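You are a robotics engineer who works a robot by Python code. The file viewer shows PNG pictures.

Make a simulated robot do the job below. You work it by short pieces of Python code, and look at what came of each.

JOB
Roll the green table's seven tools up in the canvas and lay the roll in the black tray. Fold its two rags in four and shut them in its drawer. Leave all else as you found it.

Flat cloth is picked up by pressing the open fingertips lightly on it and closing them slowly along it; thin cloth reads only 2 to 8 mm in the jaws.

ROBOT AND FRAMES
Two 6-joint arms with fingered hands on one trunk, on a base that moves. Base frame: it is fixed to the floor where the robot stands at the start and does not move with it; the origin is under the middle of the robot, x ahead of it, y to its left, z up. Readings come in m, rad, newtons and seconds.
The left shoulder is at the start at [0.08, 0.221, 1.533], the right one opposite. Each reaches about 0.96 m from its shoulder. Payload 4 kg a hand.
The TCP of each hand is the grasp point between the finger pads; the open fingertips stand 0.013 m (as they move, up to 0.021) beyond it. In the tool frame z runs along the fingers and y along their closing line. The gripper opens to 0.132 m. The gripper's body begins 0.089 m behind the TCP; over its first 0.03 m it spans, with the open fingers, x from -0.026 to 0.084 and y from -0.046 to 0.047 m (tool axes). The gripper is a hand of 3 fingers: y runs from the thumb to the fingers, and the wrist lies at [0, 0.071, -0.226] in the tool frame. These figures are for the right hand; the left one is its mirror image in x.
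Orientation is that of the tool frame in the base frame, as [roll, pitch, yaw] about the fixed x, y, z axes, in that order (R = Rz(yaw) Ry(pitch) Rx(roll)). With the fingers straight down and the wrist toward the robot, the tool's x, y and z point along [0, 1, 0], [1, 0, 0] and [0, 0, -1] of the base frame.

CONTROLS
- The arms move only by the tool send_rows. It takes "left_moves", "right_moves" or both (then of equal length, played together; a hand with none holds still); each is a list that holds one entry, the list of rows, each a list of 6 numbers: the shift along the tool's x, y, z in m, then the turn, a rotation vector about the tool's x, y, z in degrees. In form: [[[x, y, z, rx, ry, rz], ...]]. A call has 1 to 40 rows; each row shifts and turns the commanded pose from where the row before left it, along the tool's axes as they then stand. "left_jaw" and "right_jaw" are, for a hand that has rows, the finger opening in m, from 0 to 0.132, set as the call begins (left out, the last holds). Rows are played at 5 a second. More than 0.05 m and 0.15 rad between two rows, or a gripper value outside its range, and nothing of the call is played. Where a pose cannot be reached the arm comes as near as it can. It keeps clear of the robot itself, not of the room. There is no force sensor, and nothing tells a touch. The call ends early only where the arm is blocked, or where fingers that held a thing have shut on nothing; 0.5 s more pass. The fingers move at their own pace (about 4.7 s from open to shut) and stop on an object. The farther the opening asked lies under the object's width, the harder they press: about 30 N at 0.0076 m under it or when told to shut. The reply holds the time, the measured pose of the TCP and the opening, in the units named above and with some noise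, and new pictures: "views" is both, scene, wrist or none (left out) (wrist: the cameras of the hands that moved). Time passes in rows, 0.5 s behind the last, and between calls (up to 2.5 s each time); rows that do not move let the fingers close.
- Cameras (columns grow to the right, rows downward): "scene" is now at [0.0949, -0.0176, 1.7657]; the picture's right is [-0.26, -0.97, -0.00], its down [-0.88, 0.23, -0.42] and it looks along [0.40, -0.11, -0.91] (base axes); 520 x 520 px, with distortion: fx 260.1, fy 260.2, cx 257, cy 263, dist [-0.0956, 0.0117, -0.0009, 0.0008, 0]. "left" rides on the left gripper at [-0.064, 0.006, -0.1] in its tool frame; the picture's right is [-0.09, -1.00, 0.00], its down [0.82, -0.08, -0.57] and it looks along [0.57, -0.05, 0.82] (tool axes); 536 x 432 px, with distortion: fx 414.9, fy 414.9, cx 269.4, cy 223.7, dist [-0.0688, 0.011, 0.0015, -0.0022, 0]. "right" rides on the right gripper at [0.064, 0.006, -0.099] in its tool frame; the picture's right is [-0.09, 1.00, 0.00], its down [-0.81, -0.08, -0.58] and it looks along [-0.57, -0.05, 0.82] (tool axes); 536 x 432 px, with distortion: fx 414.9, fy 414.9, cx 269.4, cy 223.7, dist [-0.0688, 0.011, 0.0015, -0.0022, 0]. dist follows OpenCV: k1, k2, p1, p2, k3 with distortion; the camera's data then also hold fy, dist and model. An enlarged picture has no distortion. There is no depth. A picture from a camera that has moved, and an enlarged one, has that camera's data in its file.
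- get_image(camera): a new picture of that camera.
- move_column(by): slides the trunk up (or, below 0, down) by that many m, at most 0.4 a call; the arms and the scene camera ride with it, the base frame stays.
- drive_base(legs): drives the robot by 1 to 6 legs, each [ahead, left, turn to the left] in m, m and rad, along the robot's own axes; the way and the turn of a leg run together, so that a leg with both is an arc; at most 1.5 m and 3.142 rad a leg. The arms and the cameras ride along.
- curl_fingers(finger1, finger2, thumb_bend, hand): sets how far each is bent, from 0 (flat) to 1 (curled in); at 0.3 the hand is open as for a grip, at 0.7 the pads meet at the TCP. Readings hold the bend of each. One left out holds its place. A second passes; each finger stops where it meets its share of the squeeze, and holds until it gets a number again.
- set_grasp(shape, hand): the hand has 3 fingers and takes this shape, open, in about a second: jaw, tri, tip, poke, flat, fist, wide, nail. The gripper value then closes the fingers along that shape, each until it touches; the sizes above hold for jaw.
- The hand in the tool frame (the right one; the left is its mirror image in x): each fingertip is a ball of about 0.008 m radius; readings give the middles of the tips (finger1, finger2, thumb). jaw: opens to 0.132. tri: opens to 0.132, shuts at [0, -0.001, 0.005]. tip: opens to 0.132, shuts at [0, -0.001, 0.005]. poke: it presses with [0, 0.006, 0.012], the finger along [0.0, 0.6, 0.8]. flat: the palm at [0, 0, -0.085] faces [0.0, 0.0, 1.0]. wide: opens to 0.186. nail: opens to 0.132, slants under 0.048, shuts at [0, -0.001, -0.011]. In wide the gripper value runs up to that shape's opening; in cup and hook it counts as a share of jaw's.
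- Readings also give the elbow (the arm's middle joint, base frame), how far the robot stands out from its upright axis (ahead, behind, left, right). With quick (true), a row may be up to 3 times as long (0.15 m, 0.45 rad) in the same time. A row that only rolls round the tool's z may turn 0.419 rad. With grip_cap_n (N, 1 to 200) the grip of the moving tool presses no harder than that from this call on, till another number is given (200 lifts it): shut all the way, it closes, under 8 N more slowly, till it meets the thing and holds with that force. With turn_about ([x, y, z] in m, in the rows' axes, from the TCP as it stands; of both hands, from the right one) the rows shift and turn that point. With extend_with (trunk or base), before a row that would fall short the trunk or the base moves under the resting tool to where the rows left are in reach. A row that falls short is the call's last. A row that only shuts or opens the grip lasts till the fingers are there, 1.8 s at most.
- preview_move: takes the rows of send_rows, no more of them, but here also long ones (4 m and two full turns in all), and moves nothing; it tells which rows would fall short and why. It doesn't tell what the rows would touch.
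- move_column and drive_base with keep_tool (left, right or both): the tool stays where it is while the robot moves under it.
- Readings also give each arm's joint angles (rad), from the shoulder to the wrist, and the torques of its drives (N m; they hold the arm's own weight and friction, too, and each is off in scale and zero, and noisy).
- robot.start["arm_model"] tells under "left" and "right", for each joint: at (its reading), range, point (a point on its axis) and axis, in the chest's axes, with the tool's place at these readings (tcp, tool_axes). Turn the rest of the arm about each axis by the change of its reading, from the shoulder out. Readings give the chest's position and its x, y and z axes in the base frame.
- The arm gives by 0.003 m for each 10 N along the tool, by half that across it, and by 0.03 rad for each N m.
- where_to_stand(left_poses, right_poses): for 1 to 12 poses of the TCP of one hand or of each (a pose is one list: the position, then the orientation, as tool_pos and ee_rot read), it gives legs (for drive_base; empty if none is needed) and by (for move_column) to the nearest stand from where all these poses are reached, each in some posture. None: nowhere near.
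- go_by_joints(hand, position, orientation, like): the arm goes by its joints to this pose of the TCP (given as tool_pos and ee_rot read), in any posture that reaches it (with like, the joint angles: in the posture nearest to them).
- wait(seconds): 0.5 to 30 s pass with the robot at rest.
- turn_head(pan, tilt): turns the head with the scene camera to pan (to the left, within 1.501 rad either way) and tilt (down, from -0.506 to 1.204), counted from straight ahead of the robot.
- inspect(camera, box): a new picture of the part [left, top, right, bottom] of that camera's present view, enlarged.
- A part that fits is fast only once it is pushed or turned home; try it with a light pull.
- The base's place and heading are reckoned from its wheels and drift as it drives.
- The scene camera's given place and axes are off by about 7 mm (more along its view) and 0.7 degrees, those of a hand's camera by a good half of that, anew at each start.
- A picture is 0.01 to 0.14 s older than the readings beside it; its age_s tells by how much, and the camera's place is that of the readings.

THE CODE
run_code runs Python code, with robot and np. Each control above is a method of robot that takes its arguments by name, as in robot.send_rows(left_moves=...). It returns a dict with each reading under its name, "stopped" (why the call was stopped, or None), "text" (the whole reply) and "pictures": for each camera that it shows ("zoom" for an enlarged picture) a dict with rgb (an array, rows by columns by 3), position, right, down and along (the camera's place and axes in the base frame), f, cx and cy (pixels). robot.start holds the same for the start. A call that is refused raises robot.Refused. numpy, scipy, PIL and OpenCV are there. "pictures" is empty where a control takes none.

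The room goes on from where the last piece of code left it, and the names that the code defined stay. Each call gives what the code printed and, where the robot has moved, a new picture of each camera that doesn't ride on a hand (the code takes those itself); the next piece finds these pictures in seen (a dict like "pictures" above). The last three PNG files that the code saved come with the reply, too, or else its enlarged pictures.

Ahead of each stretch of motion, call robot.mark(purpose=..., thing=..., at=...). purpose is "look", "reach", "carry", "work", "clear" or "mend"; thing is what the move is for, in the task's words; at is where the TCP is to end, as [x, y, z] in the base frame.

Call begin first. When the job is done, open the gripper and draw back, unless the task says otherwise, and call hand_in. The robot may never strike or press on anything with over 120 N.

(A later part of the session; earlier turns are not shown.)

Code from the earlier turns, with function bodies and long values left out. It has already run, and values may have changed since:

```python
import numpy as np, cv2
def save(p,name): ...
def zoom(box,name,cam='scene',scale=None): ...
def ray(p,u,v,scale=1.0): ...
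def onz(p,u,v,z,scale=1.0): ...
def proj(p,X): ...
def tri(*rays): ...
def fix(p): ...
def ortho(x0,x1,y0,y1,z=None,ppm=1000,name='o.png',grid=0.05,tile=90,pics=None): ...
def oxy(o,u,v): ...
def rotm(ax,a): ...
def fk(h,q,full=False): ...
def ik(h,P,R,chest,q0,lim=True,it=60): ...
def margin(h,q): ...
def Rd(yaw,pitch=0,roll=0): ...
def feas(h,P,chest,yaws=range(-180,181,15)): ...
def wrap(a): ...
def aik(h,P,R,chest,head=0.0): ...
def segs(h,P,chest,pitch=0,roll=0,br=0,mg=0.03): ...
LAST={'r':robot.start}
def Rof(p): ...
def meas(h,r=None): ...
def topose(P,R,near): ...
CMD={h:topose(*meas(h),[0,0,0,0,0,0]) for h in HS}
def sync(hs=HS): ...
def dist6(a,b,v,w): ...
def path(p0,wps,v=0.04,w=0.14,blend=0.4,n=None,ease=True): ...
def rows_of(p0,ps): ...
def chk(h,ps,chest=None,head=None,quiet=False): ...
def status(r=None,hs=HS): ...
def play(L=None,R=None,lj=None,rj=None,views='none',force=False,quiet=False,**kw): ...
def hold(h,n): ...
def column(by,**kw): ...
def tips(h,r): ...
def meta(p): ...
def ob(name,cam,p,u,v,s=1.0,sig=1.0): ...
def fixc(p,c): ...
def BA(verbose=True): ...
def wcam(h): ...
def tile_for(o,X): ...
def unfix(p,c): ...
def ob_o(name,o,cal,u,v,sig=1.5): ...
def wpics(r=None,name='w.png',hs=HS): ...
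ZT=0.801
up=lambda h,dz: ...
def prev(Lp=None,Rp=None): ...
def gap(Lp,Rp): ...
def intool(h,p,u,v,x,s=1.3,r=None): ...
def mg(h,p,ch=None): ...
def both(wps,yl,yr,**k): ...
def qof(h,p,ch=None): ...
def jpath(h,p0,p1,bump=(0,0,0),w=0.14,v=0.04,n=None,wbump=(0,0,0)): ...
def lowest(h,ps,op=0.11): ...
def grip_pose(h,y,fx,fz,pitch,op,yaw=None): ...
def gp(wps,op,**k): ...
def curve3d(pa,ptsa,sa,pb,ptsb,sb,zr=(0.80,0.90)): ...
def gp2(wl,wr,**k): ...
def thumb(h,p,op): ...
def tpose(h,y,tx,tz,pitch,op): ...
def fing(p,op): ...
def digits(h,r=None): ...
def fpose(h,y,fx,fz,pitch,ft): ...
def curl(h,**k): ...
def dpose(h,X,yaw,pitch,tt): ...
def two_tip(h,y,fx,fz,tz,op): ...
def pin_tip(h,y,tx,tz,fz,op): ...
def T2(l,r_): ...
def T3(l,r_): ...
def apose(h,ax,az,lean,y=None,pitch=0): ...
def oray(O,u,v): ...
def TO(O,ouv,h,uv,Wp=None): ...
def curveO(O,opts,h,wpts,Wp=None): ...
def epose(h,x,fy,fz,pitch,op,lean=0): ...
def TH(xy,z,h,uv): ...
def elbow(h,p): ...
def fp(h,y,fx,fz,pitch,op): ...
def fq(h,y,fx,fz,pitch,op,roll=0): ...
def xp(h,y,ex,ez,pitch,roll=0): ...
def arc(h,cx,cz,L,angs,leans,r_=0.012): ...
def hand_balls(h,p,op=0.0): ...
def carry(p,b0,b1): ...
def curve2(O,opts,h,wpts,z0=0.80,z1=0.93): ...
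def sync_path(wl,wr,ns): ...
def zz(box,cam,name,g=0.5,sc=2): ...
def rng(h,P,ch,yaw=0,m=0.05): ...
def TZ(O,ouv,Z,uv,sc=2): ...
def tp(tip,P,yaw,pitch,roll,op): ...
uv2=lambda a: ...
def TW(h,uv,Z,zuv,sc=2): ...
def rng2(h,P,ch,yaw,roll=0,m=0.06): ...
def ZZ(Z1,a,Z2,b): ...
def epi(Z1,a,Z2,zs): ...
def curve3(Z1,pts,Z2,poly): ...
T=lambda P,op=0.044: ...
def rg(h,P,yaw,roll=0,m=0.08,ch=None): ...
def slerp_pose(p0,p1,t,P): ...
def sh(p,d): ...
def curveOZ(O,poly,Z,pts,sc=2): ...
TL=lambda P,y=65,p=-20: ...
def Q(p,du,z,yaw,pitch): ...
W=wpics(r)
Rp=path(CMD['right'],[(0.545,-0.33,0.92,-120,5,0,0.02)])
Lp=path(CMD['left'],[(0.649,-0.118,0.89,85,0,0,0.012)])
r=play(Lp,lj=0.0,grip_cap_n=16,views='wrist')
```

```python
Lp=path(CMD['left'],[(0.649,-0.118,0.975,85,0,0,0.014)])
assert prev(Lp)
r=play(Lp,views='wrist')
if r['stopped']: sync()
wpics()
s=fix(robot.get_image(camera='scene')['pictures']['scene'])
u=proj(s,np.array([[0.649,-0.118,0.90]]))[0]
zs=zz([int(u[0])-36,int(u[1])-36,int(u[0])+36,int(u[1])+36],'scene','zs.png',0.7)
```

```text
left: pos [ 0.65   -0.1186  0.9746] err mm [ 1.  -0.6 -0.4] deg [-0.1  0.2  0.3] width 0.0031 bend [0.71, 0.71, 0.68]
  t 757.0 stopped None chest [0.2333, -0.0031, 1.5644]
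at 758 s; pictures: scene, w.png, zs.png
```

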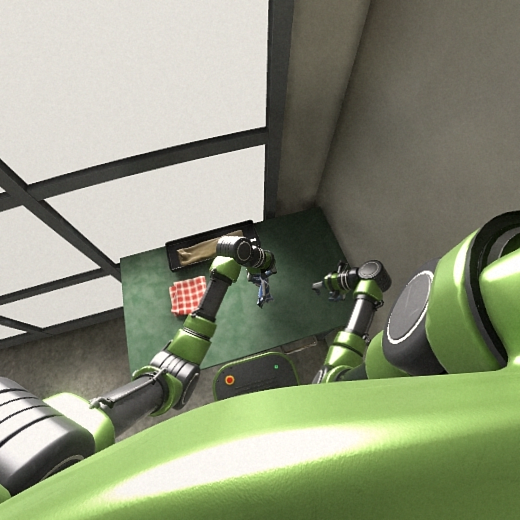

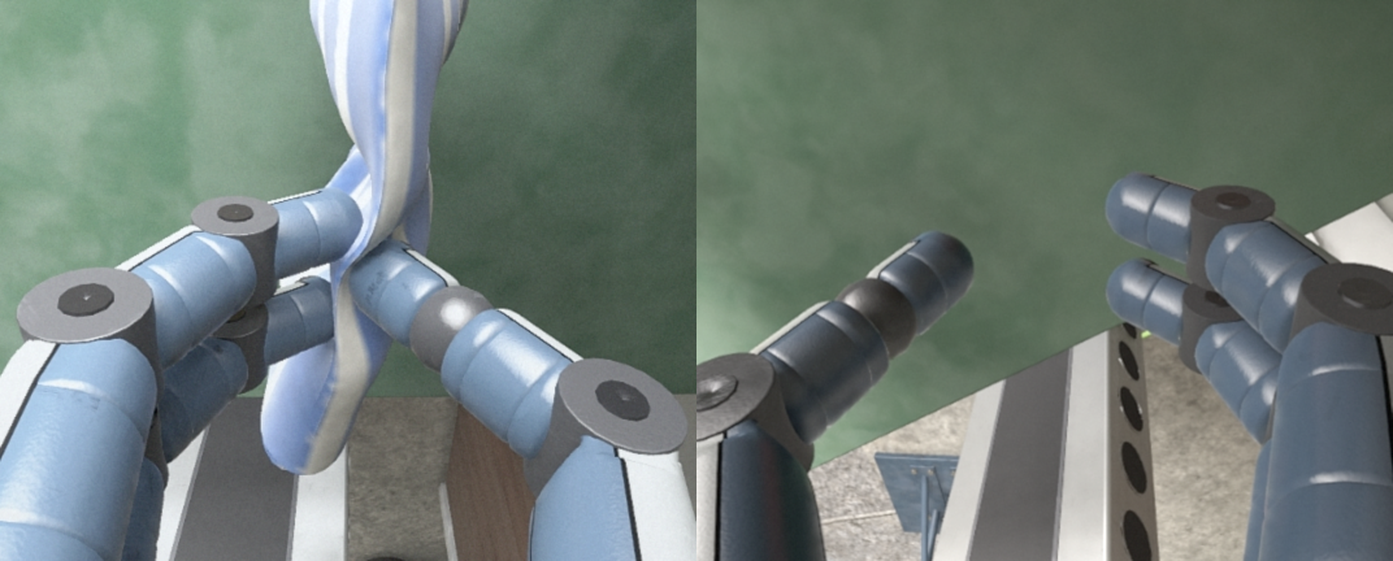

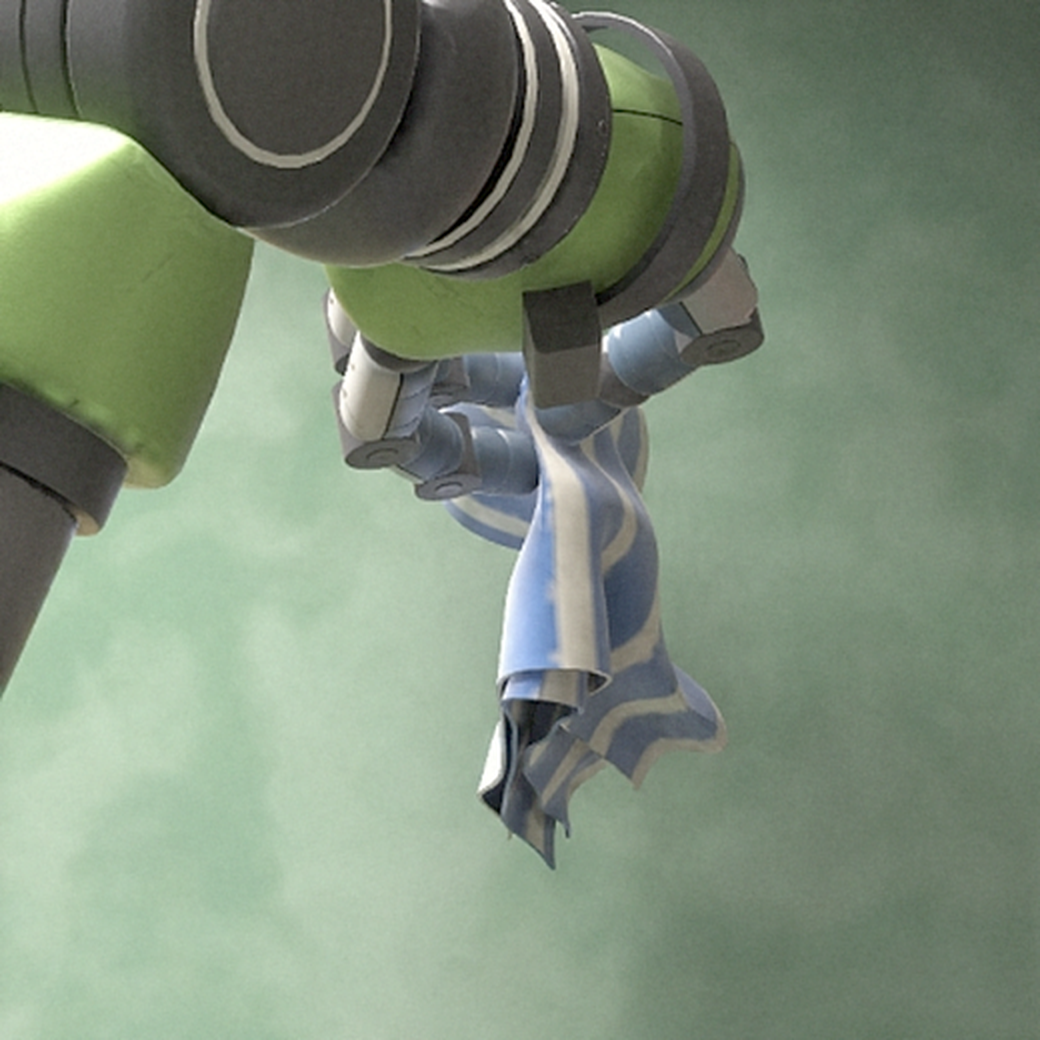

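```python
r=LAST['r']; print(r['text'])
s=fix(robot.get_image(camera='scene')['pictures']['scene'])
print(s['position'])
u=proj(s,np.array([[0.40,-0.216,0.72]]))[0]; print(u)
zs=zz([int(u[0])-45,int(u[1])-45,int(u[0])+45,int(u[1])+45],'scene','zs.png',0.6)
```

```text
time: 757.0
left_tool_pos: [0.65, -0.1186, 0.9746]
left_ee_rot: [-3.14, -0.003, 3.06]
left_gripper_width: 0.0031
left_shape: jaw
left_bend: [0.71, 0.71, 0.68]
left_fingertips: [[-0.0119, 0.0034, 0.0048], [0.0124, 0.006, 0.0031], [0.0001, -0.0099, 0.003]]
left_joint angles: [-0.654, 0.138, 0.0, 1.55, 0.595, -1.309, 2.103]
left_joint torques: [1.36, 11.74, 0.03, 6.98, 0.32, 0.19, 0.16]
left_elbow: [0.383, 0.164, 1.198]
right_tool_pos: [0.5451, -0.3299, 0.9197]
right_ee_rot: [-3.053, 0.002, -0.523]
right_gripper_width: 0.0332
right_shape: jaw
right_bend: [0.6, 0.61, 0.6]
right_fingertips: [[0.0115, 0.0238, 0.0053], [-0.0123, 0.0243, 0.0048], [-0.0002, -0.025, 0.0034]]
right_joint angles: [0.771, -0.304, 0.0, 1.82, 0.766, -1.709, 1.353]
right_joint torques: [0.0, 2.09, 0.05, 5.22, 0.63, -0.05, -0.06]
right_elbow: [0.256, -0.17, 1.195]
left joints allow a turn about the tool's z of: [1.222, -0.698]
trunk travel left (down, up): [-0.817, 0.023]
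robot x, y, heading: [0.2309, -0.002, -0.002]
stands out: [0.51, 0.29, 0.32, 0.47]
chest position: [0.2333, -0.0031, 1.5644]
chest axes: [[1.0, -0.0044, -0.0014], [0.0044, 1.0, 0.0008], [0.0014, -0.0008, 1.0]]
head pan, tilt: [-0.26, 1.14]
[ 0.328  -0.0186  1.8081]
[300.6361 350.1452]
at 758 s; pictures: zs.png
```

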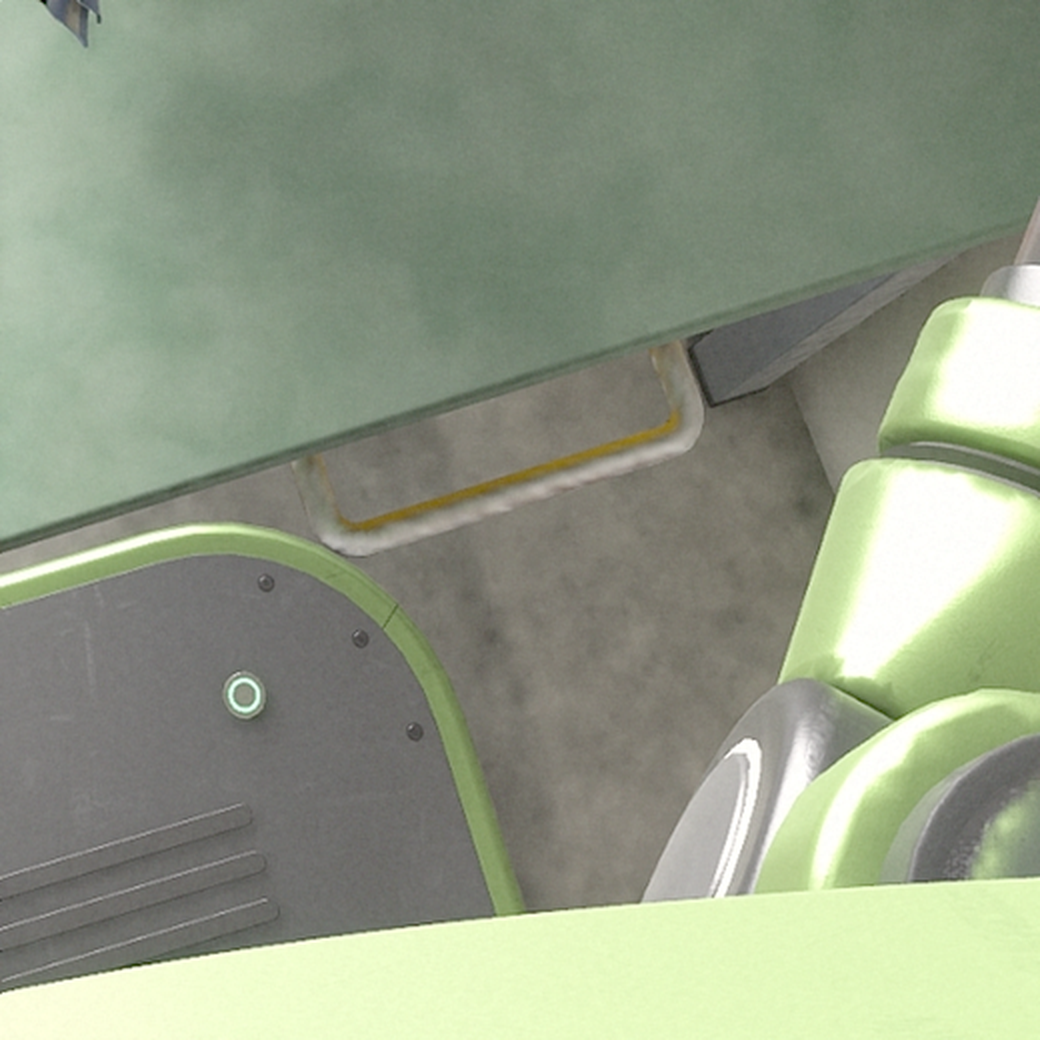

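```python
HZ0=zs
for uv in [(352,540),(520,491),(688,437),(303,465),(667,345),(515,478),(524,503)]:
    print(uv,np.round(onz(zs,*uv,0.72,2),4))
print('table edge',onz(zs,300,457,ZT,2),onz(zs,680,340,ZT,2))
for bx in (0.03,0.06):
  for cz in (1.5644,1.50,1.42):
    ch=np.array([bx,-0.003,cz])
    for yaw in (0,-180):
        print(bx,cz,yaw,[rg('right',(x,-0.216,0.72),yaw,ch=ch) for x in (0.40,0.32,0.24,0.16)])
```

```text
(352, 540) [ 0.4054 -0.1549  0.72  ]
(520, 491) [ 0.4049 -0.2191  0.72  ]
(688, 437) [ 0.4061 -0.2849  0.72  ]
(303, 465) [ 0.4349 -0.1458  0.72  ]
(667, 345) [ 0.4391 -0.2894  0.72  ]
(515, 478) [ 0.4097 -0.2189  0.72  ]
(524, 503) [ 0.4006 -0.2191  0.72  ]
table edge [ 0.4297 -0.1362  0.801 ] [ 0.4312 -0.2741  0.801 ]
0.03 1.5644 0 [[[-70, 0]], [[-75, 10]], [[-50, 20]], [[-30, 25]]]
0.03 1.5644 -180 [[[5, 10]], [[0, 10], [40, 40]], [[-5, 15]], [[-15, -5]]]
0.03 1.5 0 [[[-80, 15]], [[-80, 5]], [[-50, 5]], [[-30, 10]]]
0.03 1.5 -180 [[[15, 20]], [[10, 20], [35, 45]], [[0, 15]], [[-15, -5]]]
0.03 1.42 0 [[[-80, -15]], [[-80, -10]], [[-50, -10]], [[-30, -5]]]
0.03 1.42 -180 [[[20, 25]], [[15, 45]], [[0, 15]], [[-10, -5]]]
0.06 1.5644 0 [[[-70, 5]], [[-65, 15]], [[-40, 25]], [[-20, 30]]]
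0.06 1.5644 -180 [[[5, 10]], [[0, 10], [25, 30]], [[-10, 5]], [[-20, -15]]]
0.06 1.5 0 [[[-80, 20]], [[-65, 5]], [[-40, 5]], [[-20, 10]]]
0.06 1.5 -180 [[[10, 20]], [[5, 30]], [[-5, 5]], [[-20, -15]]]
0.06 1.42 0 [[[-80, -15]], [[-65, -10]], [[-40, -5]], [[-20, 0]]]
0.06 1.42 -180 [[[20, 25]], [[10, 30]], [[-5, 5]], [[-20, -15]]]
at 758 s; pictures: none, as the robot has not moved
```

```python
def prev_long(h,wps,dx=0.0,dy=0.0,dz=0.0):
    ps=[CMD[h]]+[np.array(w,float)+[dx,dy,dz,0,0,0] for w in wps]
    rows=rows_of(ps[0],ps[1:])
    t=robot.preview_move(**{h+'_moves':[rows]})['text']
    return t
DX=0.201
print(prev_long('right',[(0.34,-0.26,0.86,-60,-20,0),(0.37,-0.216,0.76,0,-45,0),(0.409,-0.216,0.716,0,-45,0),(0.33,-0.216,0.716,0,-40,0),(0.25,-0.216,0.716,0,-34,0),(0.16,-0.216,0.716,0,-26,0)],DX))
for y0,y1,p in [(-0.22,-0.08,0),(-0.39,-0.25,20)]:
    print(y0,prev_long('left',[(0.33,y0,0.93,90,0,0),(0.32,y0,0.83,90,0,0),(0.32,(y0+y1)/2,0.77,90,p/2,0),(0.32,y1,0.69,90,p,0)],DX))
ch=np.array([0.032,-0.003,1.5644])
for cz in (1.5644,1.48,1.40,1.32):
    ch[2]=cz
    print(cz,'red pick L',[(ro,mg('left',(0.711,0.097,0.815,90,0,ro),ch)) for ro in (0,-10,-20)],' R',[(ro,mg('right',(0.711,0.097,0.815,-90,20,ro),ch)) for ro in (0,10,20)])
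```

```text
every row is in reach
right fingertips at the last pose, as now bent (base frame): [[0.385, -0.204, 0.721], [0.385, -0.228, 0.721], [0.34, -0.216, 0.702]]
-0.22 every row is in reach
left fingertips at the last pose, as now bent (base frame): [[0.533, -0.077, 0.685], [0.509, -0.075, 0.686], [0.521, -0.091, 0.687]]
-0.39 left hand would fall short: row 1, 2, 3, 4 (row 1: the arm would meet the other arm; short by 0.064 m and 0.017 rad; the last pose is in reach with the trunk moved by -0.15 m; with extend_with the robot looks for a place from which the rows are in reach)
left fingertips at the last pose, as now bent (base frame): [[0.534, -0.249, 0.684], [0.51, -0.246, 0.685], [0.522, -0.261, 0.691]]
1.5644 red pick L [(0, None), (-10, None), (-20, None)]  R [(0, None), (10, None), (20, None)]
1.48 red pick L [(0, None), (-10, 0.37), (-20, 0.72)]  R [(0, None), (10, None), (20, None)]
1.4 red pick L [(0, 0.63), (-10, 0.68), (-20, 0.78)]  R [(0, None), (10, 0.46), (20, 0.76)]
1.32 red pick L [(0, 0.42), (-10, 0.49), (-20, 0.6)]  R [(0, 0.62), (10, 0.83), (20, 0.96)]
at 758 s; pictures: scene
```

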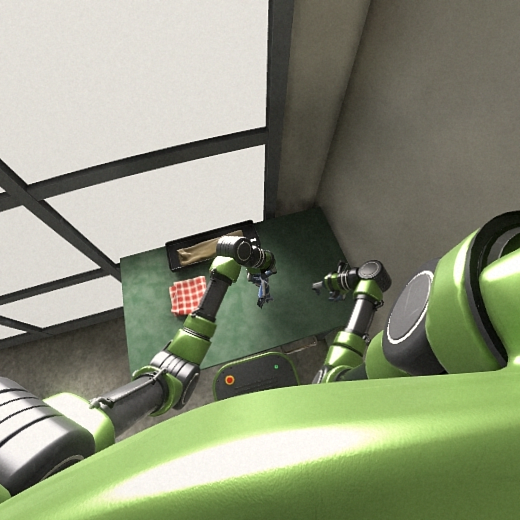

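```python
robot.mark(purpose='reach',thing='drawer',at=[0.409,-0.219,0.716])
r=robot.drive_base(legs=[[-0.2,0.0,0.0]]); print(r['stopped'])
r=robot.wait(seconds=0.5); LAST['r']=r; sync(); status()
print(r['robot x, y, heading'])
s=fix(robot.get_image(camera='scene')['pictures']['scene'])
print(s['position'])
u=proj(s,np.array([[0.42,-0.216,0.73]]))[0]; print(u)
zs=zz([int(u[0])-62,int(u[1])-62,int(u[0])+62,int(u[1])+62],'scene','zs.png',0.6)
wpics()
```

```text
None
  left: pos [ 0.4535 -0.1184  0.9749] err mm [0. 0. 0.] deg [ 0. -0. -0.] width 0.0031 bend [0.71, 0.71, 0.68]
  right: pos [ 0.348  -0.3301  0.9193] err mm [0. 0. 0.] deg [-0. -0.  0.] width 0.0332 bend [0.6, 0.61, 0.6]
  t 761.4 stopped None chest [0.0369, -0.0026, 1.5644]
[0.0357, 0.001, -0.006]
[ 0.1316 -0.0182  1.8081]
[284.3298 299.9419]
at 762 s; pictures: scene, zs.png, w.png
```

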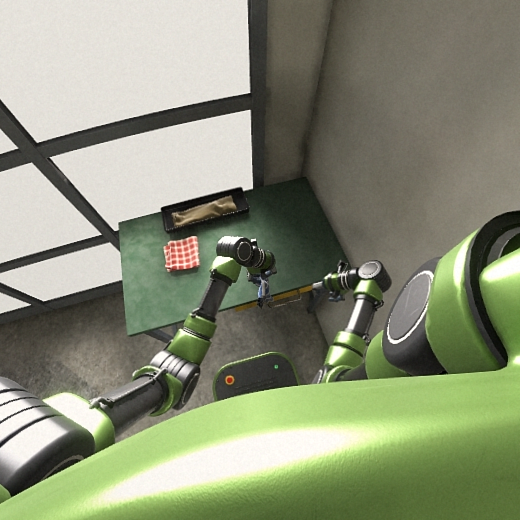

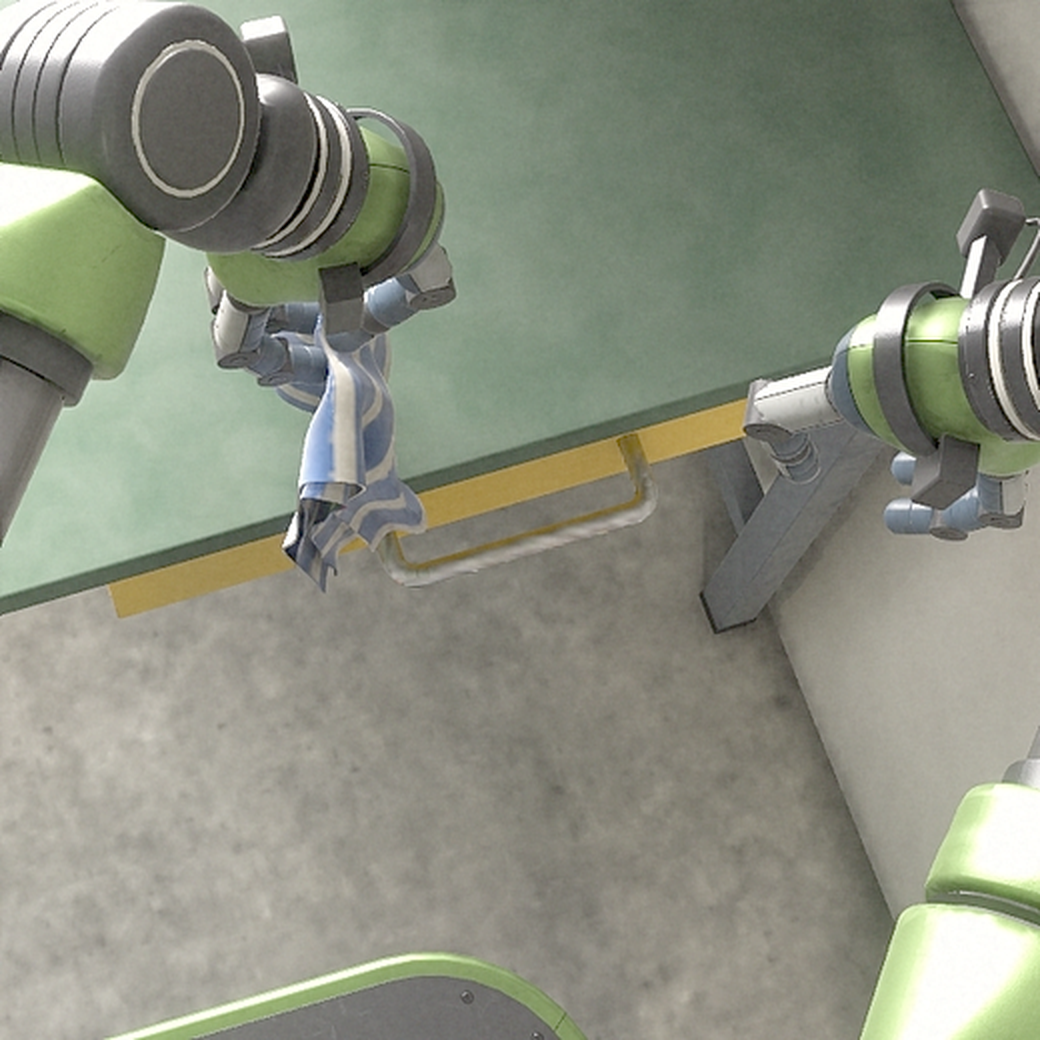

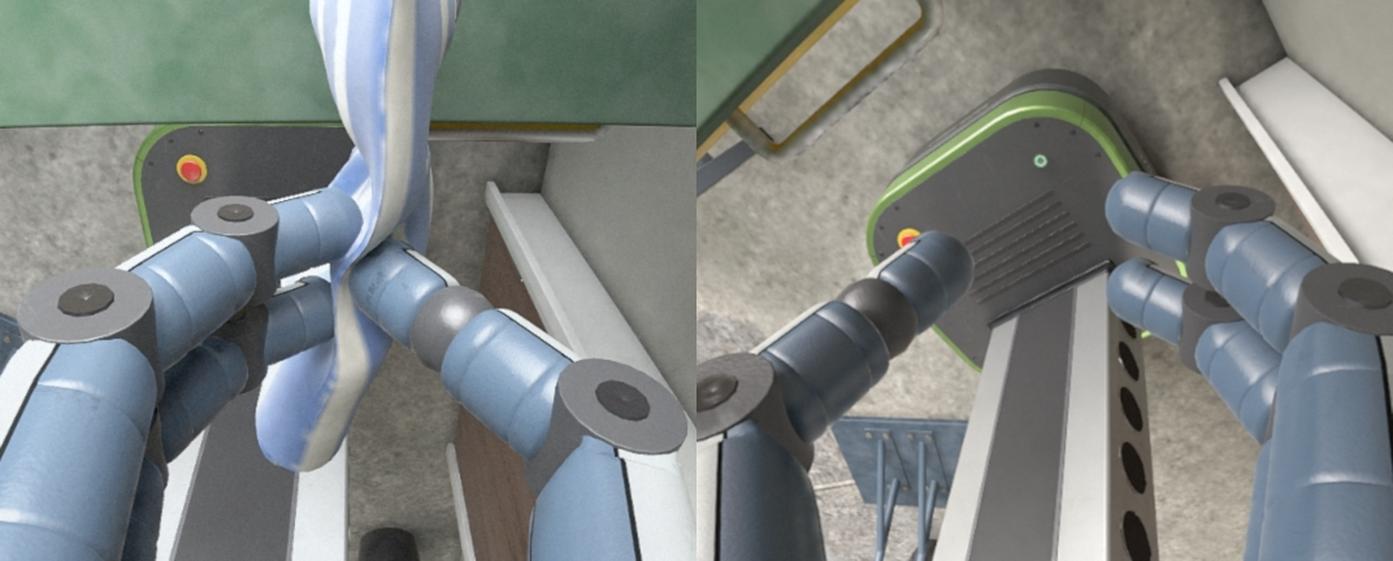

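```python
HZ1=zs
zr=zz([0,0,230,170],'right','zr.png',0.6)
for uv in [(410,574),(530,543),(647,508),(527,533),(533,552)]:
    print(uv,np.round(onz(zs,*uv,0.72,2),4),np.round(onz(zs,*uv,0.70,2),4))
print('table edge',onz(zs,100,572,ZT,2),onz(zs,700,395,ZT,2))
```

```text
(410, 574) [ 0.4101 -0.1548  0.72  ] [ 0.4152 -0.1573  0.7   ]
(530, 543) [ 0.4089 -0.2204  0.72  ] [ 0.414  -0.2241  0.7   ]
(647, 508) [ 0.4101 -0.286   0.72  ] [ 0.4153 -0.2909  0.7   ]
(527, 533) [ 0.4145 -0.2206  0.72  ] [ 0.4197 -0.2243  0.7   ]
(533, 552) [ 0.4038 -0.2204  0.72  ] [ 0.4088 -0.2241  0.7   ]
table edge [ 0.4312 -0.0006  0.801 ] [ 0.4377 -0.3116  0.801 ]
at 763 s; pictures: zr.png
```

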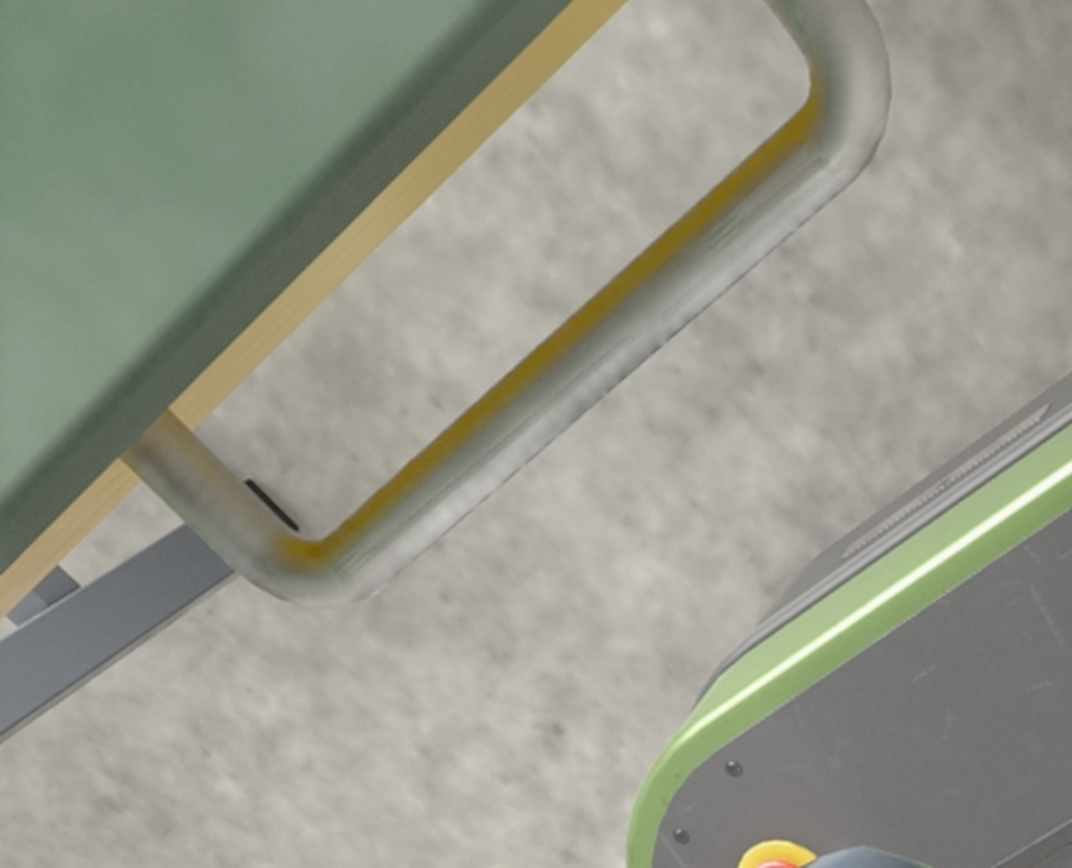

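```python
print('left bend',tri(ray(zr,315,572,2),ray(zs,405,573,2)))
print('right bend',tri(ray(zr,848,110,2),ray(zs,649,505,2)))
for z in (0.71,0.72,0.73):
    print(z,[np.round(onz(zr,*uv,z,2),4) for uv in [(315,572),(590,358),(848,110),(565,322),(615,392)]])
```

```text
left bend (array([ 0.4092, -0.152 ,  0.7251]), [0.0008622752723382141, 0.0008622752723382377])
right bend (array([ 0.4083, -0.2842,  0.7331]), [0.0003017154820870363, 0.00030171548208701276])
0.71 [array([ 0.4089, -0.1409,  0.71  ]), array([ 0.4064, -0.2137,  0.71  ]), array([ 0.4095, -0.2766,  0.71  ]), array([ 0.413 , -0.2145,  0.71  ]), array([ 0.4   , -0.2132,  0.71  ])]
0.72 [array([ 0.4085, -0.1485,  0.72  ]), array([ 0.4061, -0.219 ,  0.72  ]), array([ 0.4091, -0.2799,  0.72  ]), array([ 0.4125, -0.2198,  0.72  ]), array([ 0.3999, -0.2184,  0.72  ])]
0.73 [array([ 0.4082, -0.1561,  0.73  ]), array([ 0.4059, -0.2242,  0.73  ]), array([ 0.4087, -0.2831,  0.73  ]), array([ 0.412, -0.225,  0.73 ]), array([ 0.3998, -0.2237,  0.73  ])]
at 763 s; pictures: none, as the robot has not moved
```

```python
BAR=np.array([0.408,-0.222,0.727])
zt=np.array([np.sin(np.pi/4),0,-np.cos(np.pi/4)])
pre=np.r_[BAR-0.035*zt,0,-45,0]
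Rp=path(CMD['right'],[(0.32,-0.27,0.85,-45,-25,0,0.04),tuple(np.r_[BAR-0.07*zt,0,-45,0])+(0.03,),tuple(pre)+(0.02,)])
def boxdist(h,ps,lo,hi):
    sx=-1 if h=='left' else 1
    B=np.array([[0,0,0,.03],[0,.035,-.05,.025],[0,-.035,-.05,.02],[0,0,-.12,.047],[sx*.07,.006,-.11,.025],[0,.03,-.175,.045],[0,.071,-.226,.065]])
    A=np.array([B[:,:3]@Rof(p).T+p[:3] for p in ps])
    d=np.linalg.norm(A-np.clip(A,lo,hi),axis=2)-B[:,3]
    return np.round(d.min(0),3)
full=Rp+[np.r_[BAR+0.006*zt,0,-45,0]]
print(len(Rp),'rag',boxdist('right',full,[0.38,-0.15,0.825],[0.53,-0.09,0.97]),'table',boxdist('right',full,[0.431,-0.52,0.765],[0.99,0.44,0.801]))
print('elbow',np.round([elbow('right',p) for p in Rp[::4]+[np.array((x,-0.222,0.725,0,p,0)) for x,p in ((0.33,-40),(0.25,-34),(0.16,-26))]],3))
assert gap([CMD['left']],Rp)>0.015 and prev(None,Rp)
r=play(None,Rp,rj=0.028,views='wrist')
wpics(r,hs=('right',))
```

```text
19 rag [0.061 0.049 0.091 0.044 0.021 0.056 0.041] table [0.016 0.004 0.065 0.057 0.067 0.093 0.119]
elbow [[ 0.061 -0.174  1.195]
 [ 0.042 -0.185  1.197]
 [ 0.003 -0.197  1.206]
 [-0.022 -0.223  1.213]
 [-0.006 -0.224  1.208]
 [ 0.013 -0.224  1.202]
 [-0.034 -0.225  1.218]
 [-0.074 -0.237  1.239]]
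  hands gap min 0.072 at row 7
  right: pos [ 0.3832 -0.2221  0.752 ] err mm [-0.1 -0.1  0.3] deg [ 0.1 -0.2 -0.2] width 0.0279 bend [0.62, 0.62, 0.61]
  t 767.3 stopped None chest [0.0364, -0.0024, 1.5644]
at 767 s; pictures: scene, w.png
```

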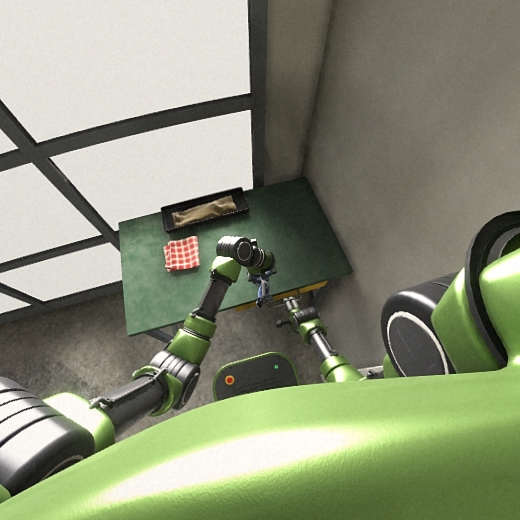

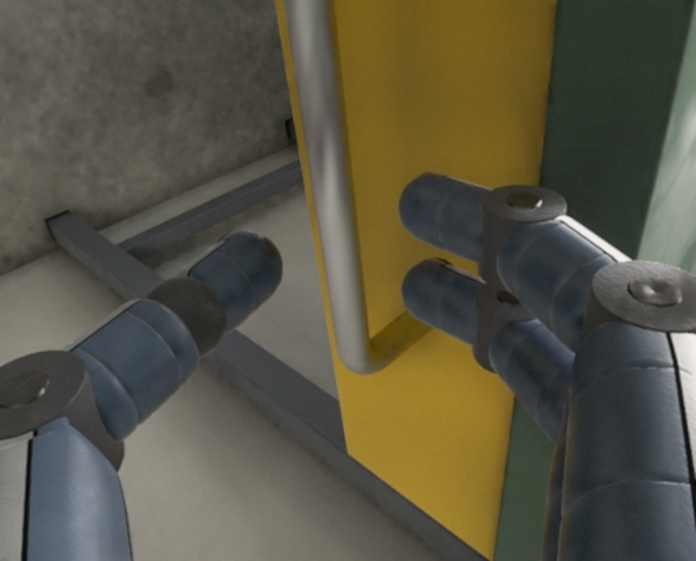

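```python
p=W['right']
def on_x(o,d,x): return o+d*(x-o[0])/d[0]
for uv in [(310,20),(322,140),(335,230),(352,345)]:
    o_,d_=ray(p,*uv,1.3); print(uv,np.round(on_x(o_,d_,0.408),4))
print(tri(ray(p,358,358,1.3),ray(zr,848,110,2),ray(zs,649,505,2)))
for uv in [(548,100),(510,480)]:
    o_,d_=ray(p,*uv,1.3); print('top lower edge',np.round(on_x(o_,d_,0.433),4))
for uv in [(290,80),(346,452),(494,558)]:
    o_,d_=ray(p,*uv,1.3); print('front',np.round(on_x(o_,d_,0.448),4))
```

```text
(310, 20) [ 0.408  -0.6656  2.6905]
(322, 140) [ 0.408  -1.2639  3.2633]
(335, 230) [ 0.408  -2.5005  4.574 ]
(352, 345) [  0.408  -67.5984  73.8957]
(array([ 0.5211, -0.2603,  0.8186]), [0.2535367163337409, 0.1251279240022107, 0.13126636408110748])
top lower edge [ 0.433   0.0273 -0.4585]
top lower edge [0.433  0.4736 0.3742]
front [ 0.448  -0.7472  2.3483]
front [ 0.448   7.5763 -4.8547]
front [0.448  0.5275 0.4986]
at 767 s; pictures: none, as the robot has not moved
```

```python
p=fix(r['pictures']['right']); print(p['position'])
for uv in [(310,20),(322,140),(335,230),(352,345)]:
    o_,d_=ray(p,*uv,1.3); print(uv,np.round(on_x(o_,d_,0.408),4))
print(tri(ray(p,358,358,1.3),ray(zr,848,110,2),ray(zs,649,505,2)))
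for uv in [(548,100),(510,480)]:
    o_,d_=ray(p,*uv,1.3); print('top lower edge',np.round(on_x(o_,d_,0.433),4))
for uv in [(290,80),(346,452),(494,558)]:
    o_,d_=ray(p,*uv,1.3); print('front',np.round(on_x(o_,d_,0.448),4))
```

```text
[ 0.3141 -0.1472  0.8277]
(310, 20) [ 0.408 -0.165  0.719]
(322, 140) [ 0.408  -0.1956  0.7174]
(335, 230) [ 0.408  -0.2236  0.7177]
(352, 345) [ 0.408  -0.2687  0.7184]
(array([ 0.411 , -0.2822,  0.7181]), [0.003915489281884306, 0.003296344947028614, 0.005755819808415808])
top lower edge [ 0.433  -0.1848  0.7697]
top lower edge [ 0.433  -0.3262  0.7702]
front [ 0.448  -0.1945  0.6563]
front [ 0.448  -0.4184  0.6527]
front [ 0.448  -0.4167  0.7597]
at 767 s; pictures: none, as the robot has not moved
```

```python
W=wpics(r,hs=('right',)); p=W['right']; print(p['position'])
for uv in [(310,20),(322,140),(335,230),(352,345)]:
    o_,d_=ray(p,*uv,1.3); print(uv,np.round(on_x(o_,d_,0.408),4))
print(tri(ray(p,358,358,1.3),ray(zr,848,110,2),ray(zs,649,505,2)))
for uv in [(548,100),(510,480)]:
    o_,d_=ray(p,*uv,1.3); print('top lower edge',np.round(on_x(o_,d_,0.433),4))
for uv in [(290,80),(346,452),(494,558)]:
    o_,d_=ray(p,*uv,1.3); print('front',np.round(on_x(o_,d_,0.448),4))
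```

```text
[ 0.3151 -0.1552  0.8303]
(310, 20) [ 0.408  -0.1748  0.7225]
(322, 140) [ 0.408  -0.2052  0.7214]
(335, 230) [ 0.408  -0.2329  0.7223]
(352, 345) [ 0.408  -0.2776  0.7239]
(array([ 0.4089, -0.2837,  0.7268]), [0.0013437629431670437, 0.0015387646296957664, 0.002245776124816057])
top lower edge [ 0.433  -0.1935  0.7731]
top lower edge [ 0.433  -0.3336  0.7762]
front [ 0.448  -0.2053  0.6601]
front [ 0.448  -0.4279  0.6609]
front [ 0.448  -0.4237  0.7673]
at 767 s; pictures: w.png
```

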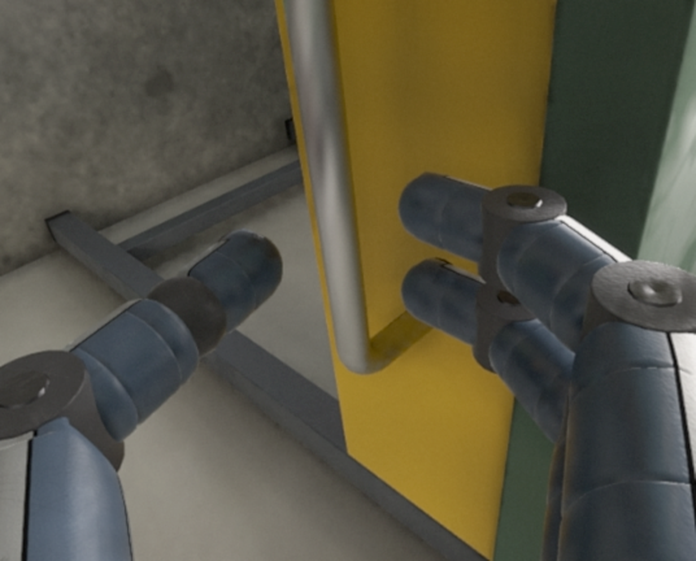

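```python
BAR=np.array([0.408,-0.221,0.7225])
g=np.r_[BAR+0.006*zt,0,-45,0]
Rp=path(CMD['right'],[tuple(g)+(0.012,)])
assert prev(None,Rp)
r=play(None,Rp)
r=play(None,hold('right',5),rj=0.0,grip_cap_n=25,views='wrist')
W=wpics(r,hs=('right',))
print(r['right_joint torques'],r['right_fingertips'])
```

```text
right: pos [ 0.4116 -0.2209  0.7189] err mm [-0.6  0.1  0.6] deg [ 0.1 -0.2 -0.2] width 0.0279 bend [0.62, 0.62, 0.61]
  t 768.9 stopped None chest [0.037, -0.0024, 1.5644]
  right: pos [ 0.414  -0.2211  0.7165] err mm [ 1.8 -0.1 -1.8] deg [ 0.1 -0.1 -0.2] width 0.0 bend [0.73, 0.73, 0.75]
  t 771.0 stopped None chest [0.0384, -0.0028, 1.5643]
[0.28, 1.56, -0.08, 4.02, -0.02, 0.31, -0.04] [[0.0124, 0.0017, 0.0046], [-0.0123, 0.0017, 0.0023], [0.0003, -0.0043, 0.0007]]
at 771 s; pictures: scene, w.png
```

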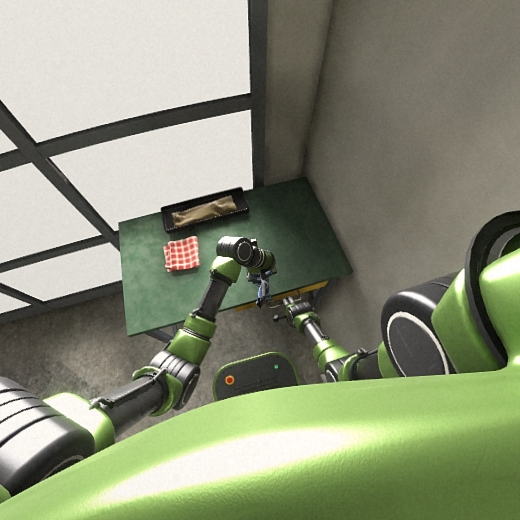

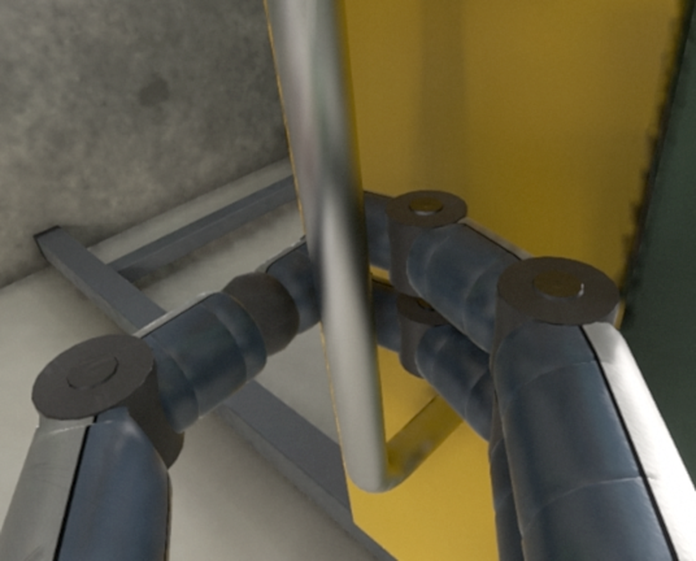

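```python
def hpose(d,pitch,depth=0.0105):
    a=np.radians(-pitch); z=np.array([np.sin(a),0,-np.cos(a)])
    return np.r_[BAR+np.array([-d,-0.008*d,0])+depth*z,0,pitch,0]
robot.mark(purpose='work',thing='drawer',at=[0.175,-0.223,0.713])
Rp=[hpose(d,-45) for d in (0.003,0.010,0.02,0.03,0.04)]
assert prev(None,Rp)
r=play(None,Rp,views='wrist')
W=wpics(r,hs=('right',))
print(r['right_joint torques'],r['right_fingertips'])
```

```text
right: pos [ 0.3773 -0.2216  0.7146] err mm [ 1.9 -0.3 -0.5] deg [ 0.1 -0.2 -0.2] width 0.0 bend [0.73, 0.73, 0.75]
  t 772.6 stopped None chest [0.0373, -0.0027, 1.5644]
[0.01, -1.01, -0.06, 3.21, 0.0, -0.13, -0.08] [[0.0124, 0.0017, 0.0046], [-0.0123, 0.0017, 0.0023], [-0.0002, -0.0035, 0.0009]]
at 773 s; pictures: scene, w.png
```

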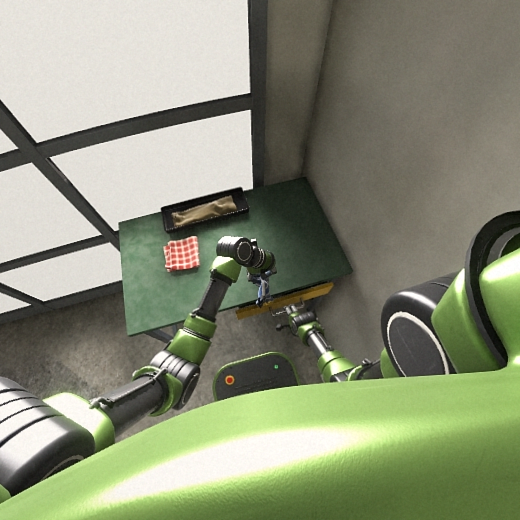

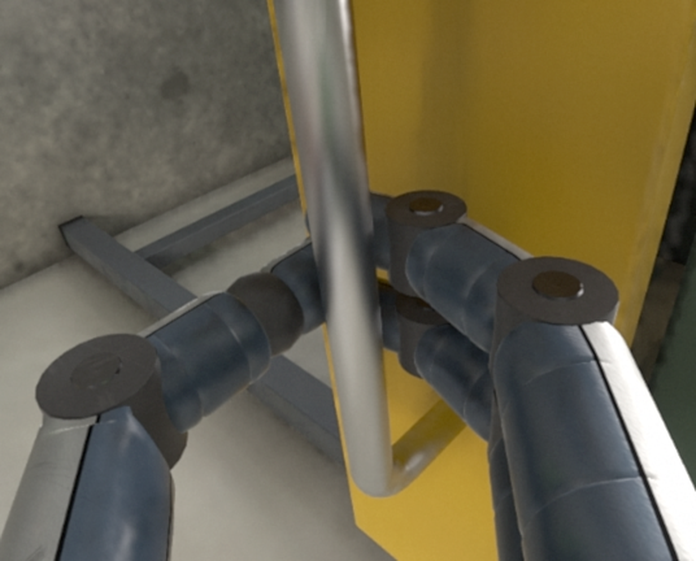

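```python
ds=[0.05,0.066,0.084,0.102,0.12,0.138,0.156,0.172,0.186,0.195,0.20]
Rp=[hpose(d,-45+(d-0.04)/0.20*18) for d in ds]
assert gap([CMD['left']],Rp)>0.015 and prev(None,Rp)
r=play(None,Rp,views='wrist')
W=wpics()
print(r['right_joint torques'],r['right_elbow'])
s=fix(robot.get_image(camera='scene')['pictures']['scene'])
u=proj(s,np.array([[0.33,-0.216,0.72]]))[0]; print(u)
zs=zz([int(u[0])-65,int(u[1])-65,int(u[0])+65,int(u[1])+65],'scene','zs.png',0.6)
```

```text
hands gap min 0.130 at row 0
  right: pos [ 0.2155 -0.2228  0.7127] err mm [ 2.2 -0.2 -0.8] deg [-0.1 -0.2 -0. ] width 0.0 bend [0.73, 0.73, 0.75]
  t 775.4 stopped None chest [0.0369, -0.0028, 1.5644]
[-0.53, -4.58, 0.17, 2.39, 0.16, -0.41, -0.13] [-0.043, -0.227, 1.222]
[290.7245 320.365 ]
at 775 s; pictures: scene, w.png, zs.png
```

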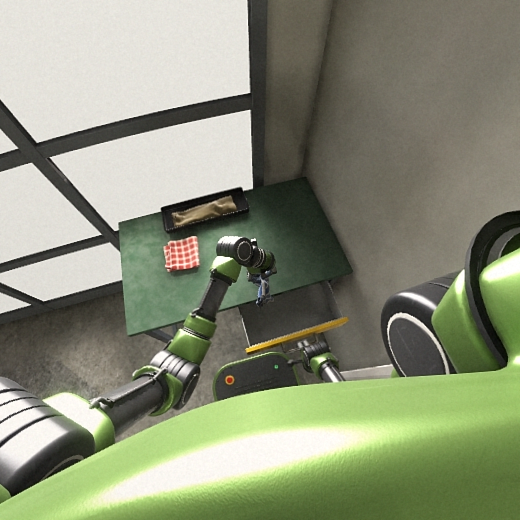

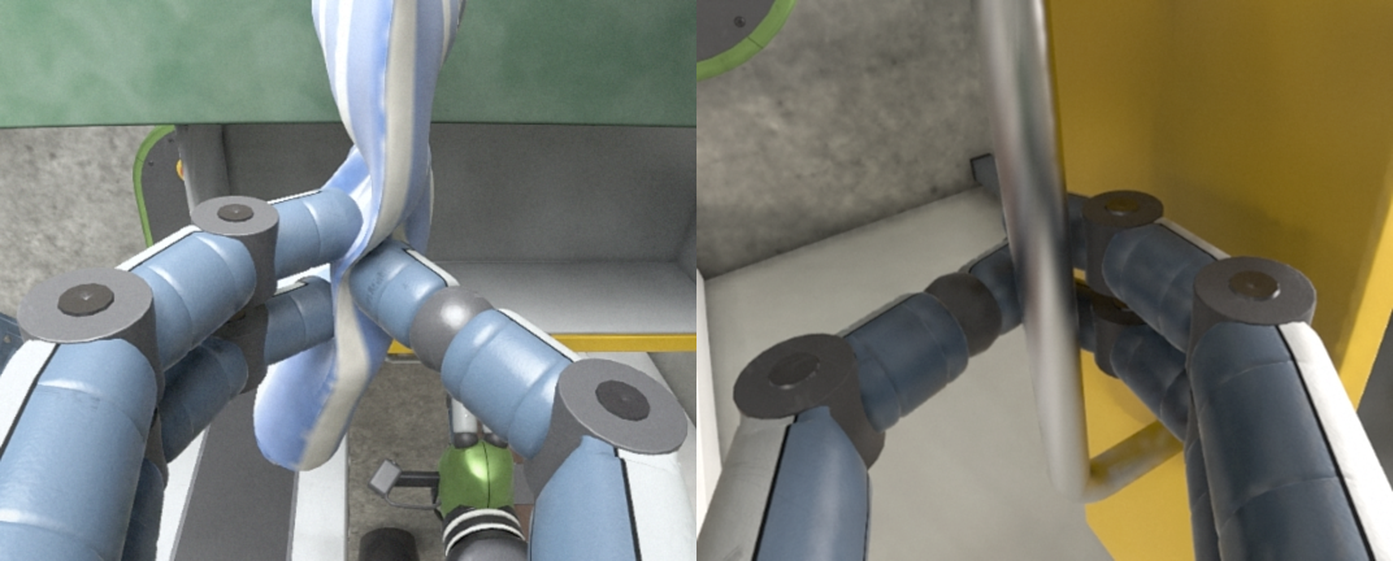

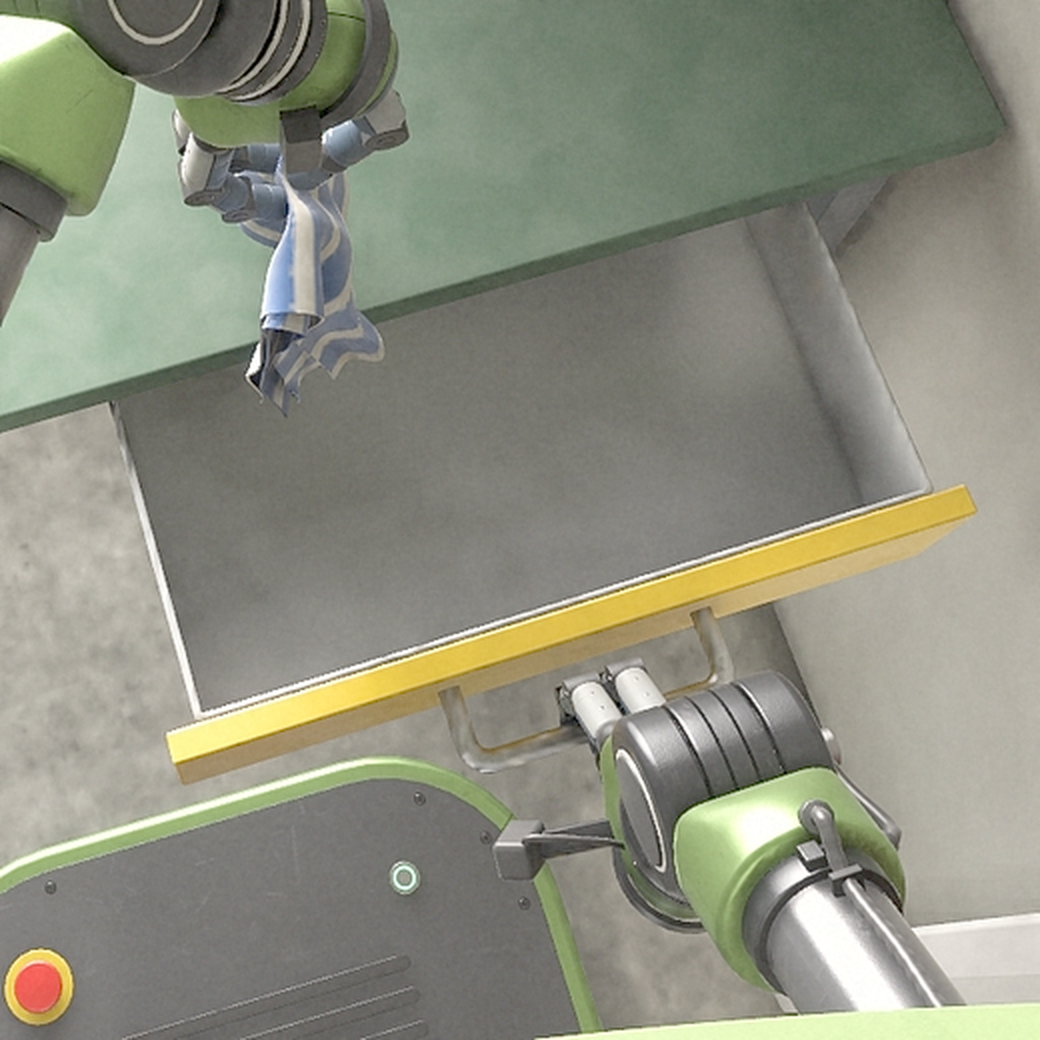

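```python
DZ0=zs
for z in (0.75,0.76,0.768):
    print(z,[np.round(onz(zs,*uv,z,2),3) for uv in [(200,714),(922,489),(120,405),(800,207),(167,735),(965,487)]])
for z in (0.665,0.675,0.685):
    print('floor',z,[np.round(onz(zs,*uv,z,2),3) for uv in [(745,222),(865,503)]],[np.round(onz(W['left'],*uv,z,1.3),3) for uv in [(450,260),(677,260),(225,130),(228,195)]])
for z in (0.75,0.76,0.768):
    print('top',z,[np.round(onz(W['left'],*uv,z,1.3),3) for uv in [(600,332),(600,351),(183,130),(192,195)]])
```

```text
0.75 [array([ 0.27 , -0.023,  0.75 ]), array([ 0.276, -0.42 ,  0.75 ]), array([ 0.436, -0.023,  0.75 ]), array([ 0.442, -0.419,  0.75 ]), array([ 0.265, -0.004,  0.75 ]), array([ 0.271, -0.442,  0.75 ])]
0.76 [array([ 0.269, -0.023,  0.76 ]), array([ 0.275, -0.416,  0.76 ]), array([ 0.433, -0.023,  0.76 ]), array([ 0.439, -0.415,  0.76 ]), array([ 0.263, -0.004,  0.76 ]), array([ 0.27 , -0.438,  0.76 ])]
0.768 [array([ 0.268, -0.023,  0.768]), array([ 0.274, -0.413,  0.768]), array([ 0.431, -0.023,  0.768]), array([ 0.437, -0.412,  0.768]), array([ 0.262, -0.005,  0.768]), array([ 0.269, -0.435,  0.768])]
floor 0.665 [array([ 0.467, -0.415,  0.665]), array([ 0.289, -0.417,  0.665])] [array([ 0.266, -0.213,  0.665]), array([ 0.269, -0.424,  0.665]), array([ 0.383, -0.025,  0.665]), array([ 0.328, -0.021,  0.665])]
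floor 0.675 [array([ 0.464, -0.412,  0.675]), array([ 0.288, -0.414,  0.675])] [array([ 0.272, -0.211,  0.675]), array([ 0.276, -0.417,  0.675]), array([ 0.386, -0.027,  0.675]), array([ 0.333, -0.024,  0.675])]
floor 0.685 [array([ 0.461, -0.408,  0.685]), array([ 0.287, -0.411,  0.685])] [array([ 0.279, -0.208,  0.685]), array([ 0.282, -0.41 ,  0.685]), array([ 0.39 , -0.03 ,  0.685]), array([ 0.337, -0.026,  0.685])]
top 0.75 [array([ 0.254, -0.322,  0.75 ]), array([ 0.233, -0.328,  0.75 ]), array([ 0.412, -0.019,  0.75 ]), array([ 0.368, -0.018,  0.75 ])]
top 0.76 [array([ 0.262, -0.316,  0.76 ]), array([ 0.242, -0.321,  0.76 ]), array([ 0.415, -0.022,  0.76 ]), array([ 0.373, -0.021,  0.76 ])]
top 0.768 [array([ 0.268, -0.311,  0.768]), array([ 0.249, -0.316,  0.768]), array([ 0.418, -0.024,  0.768]), array([ 0.376, -0.023,  0.768])]
at 775 s; pictures: none, as the robot has not moved
```

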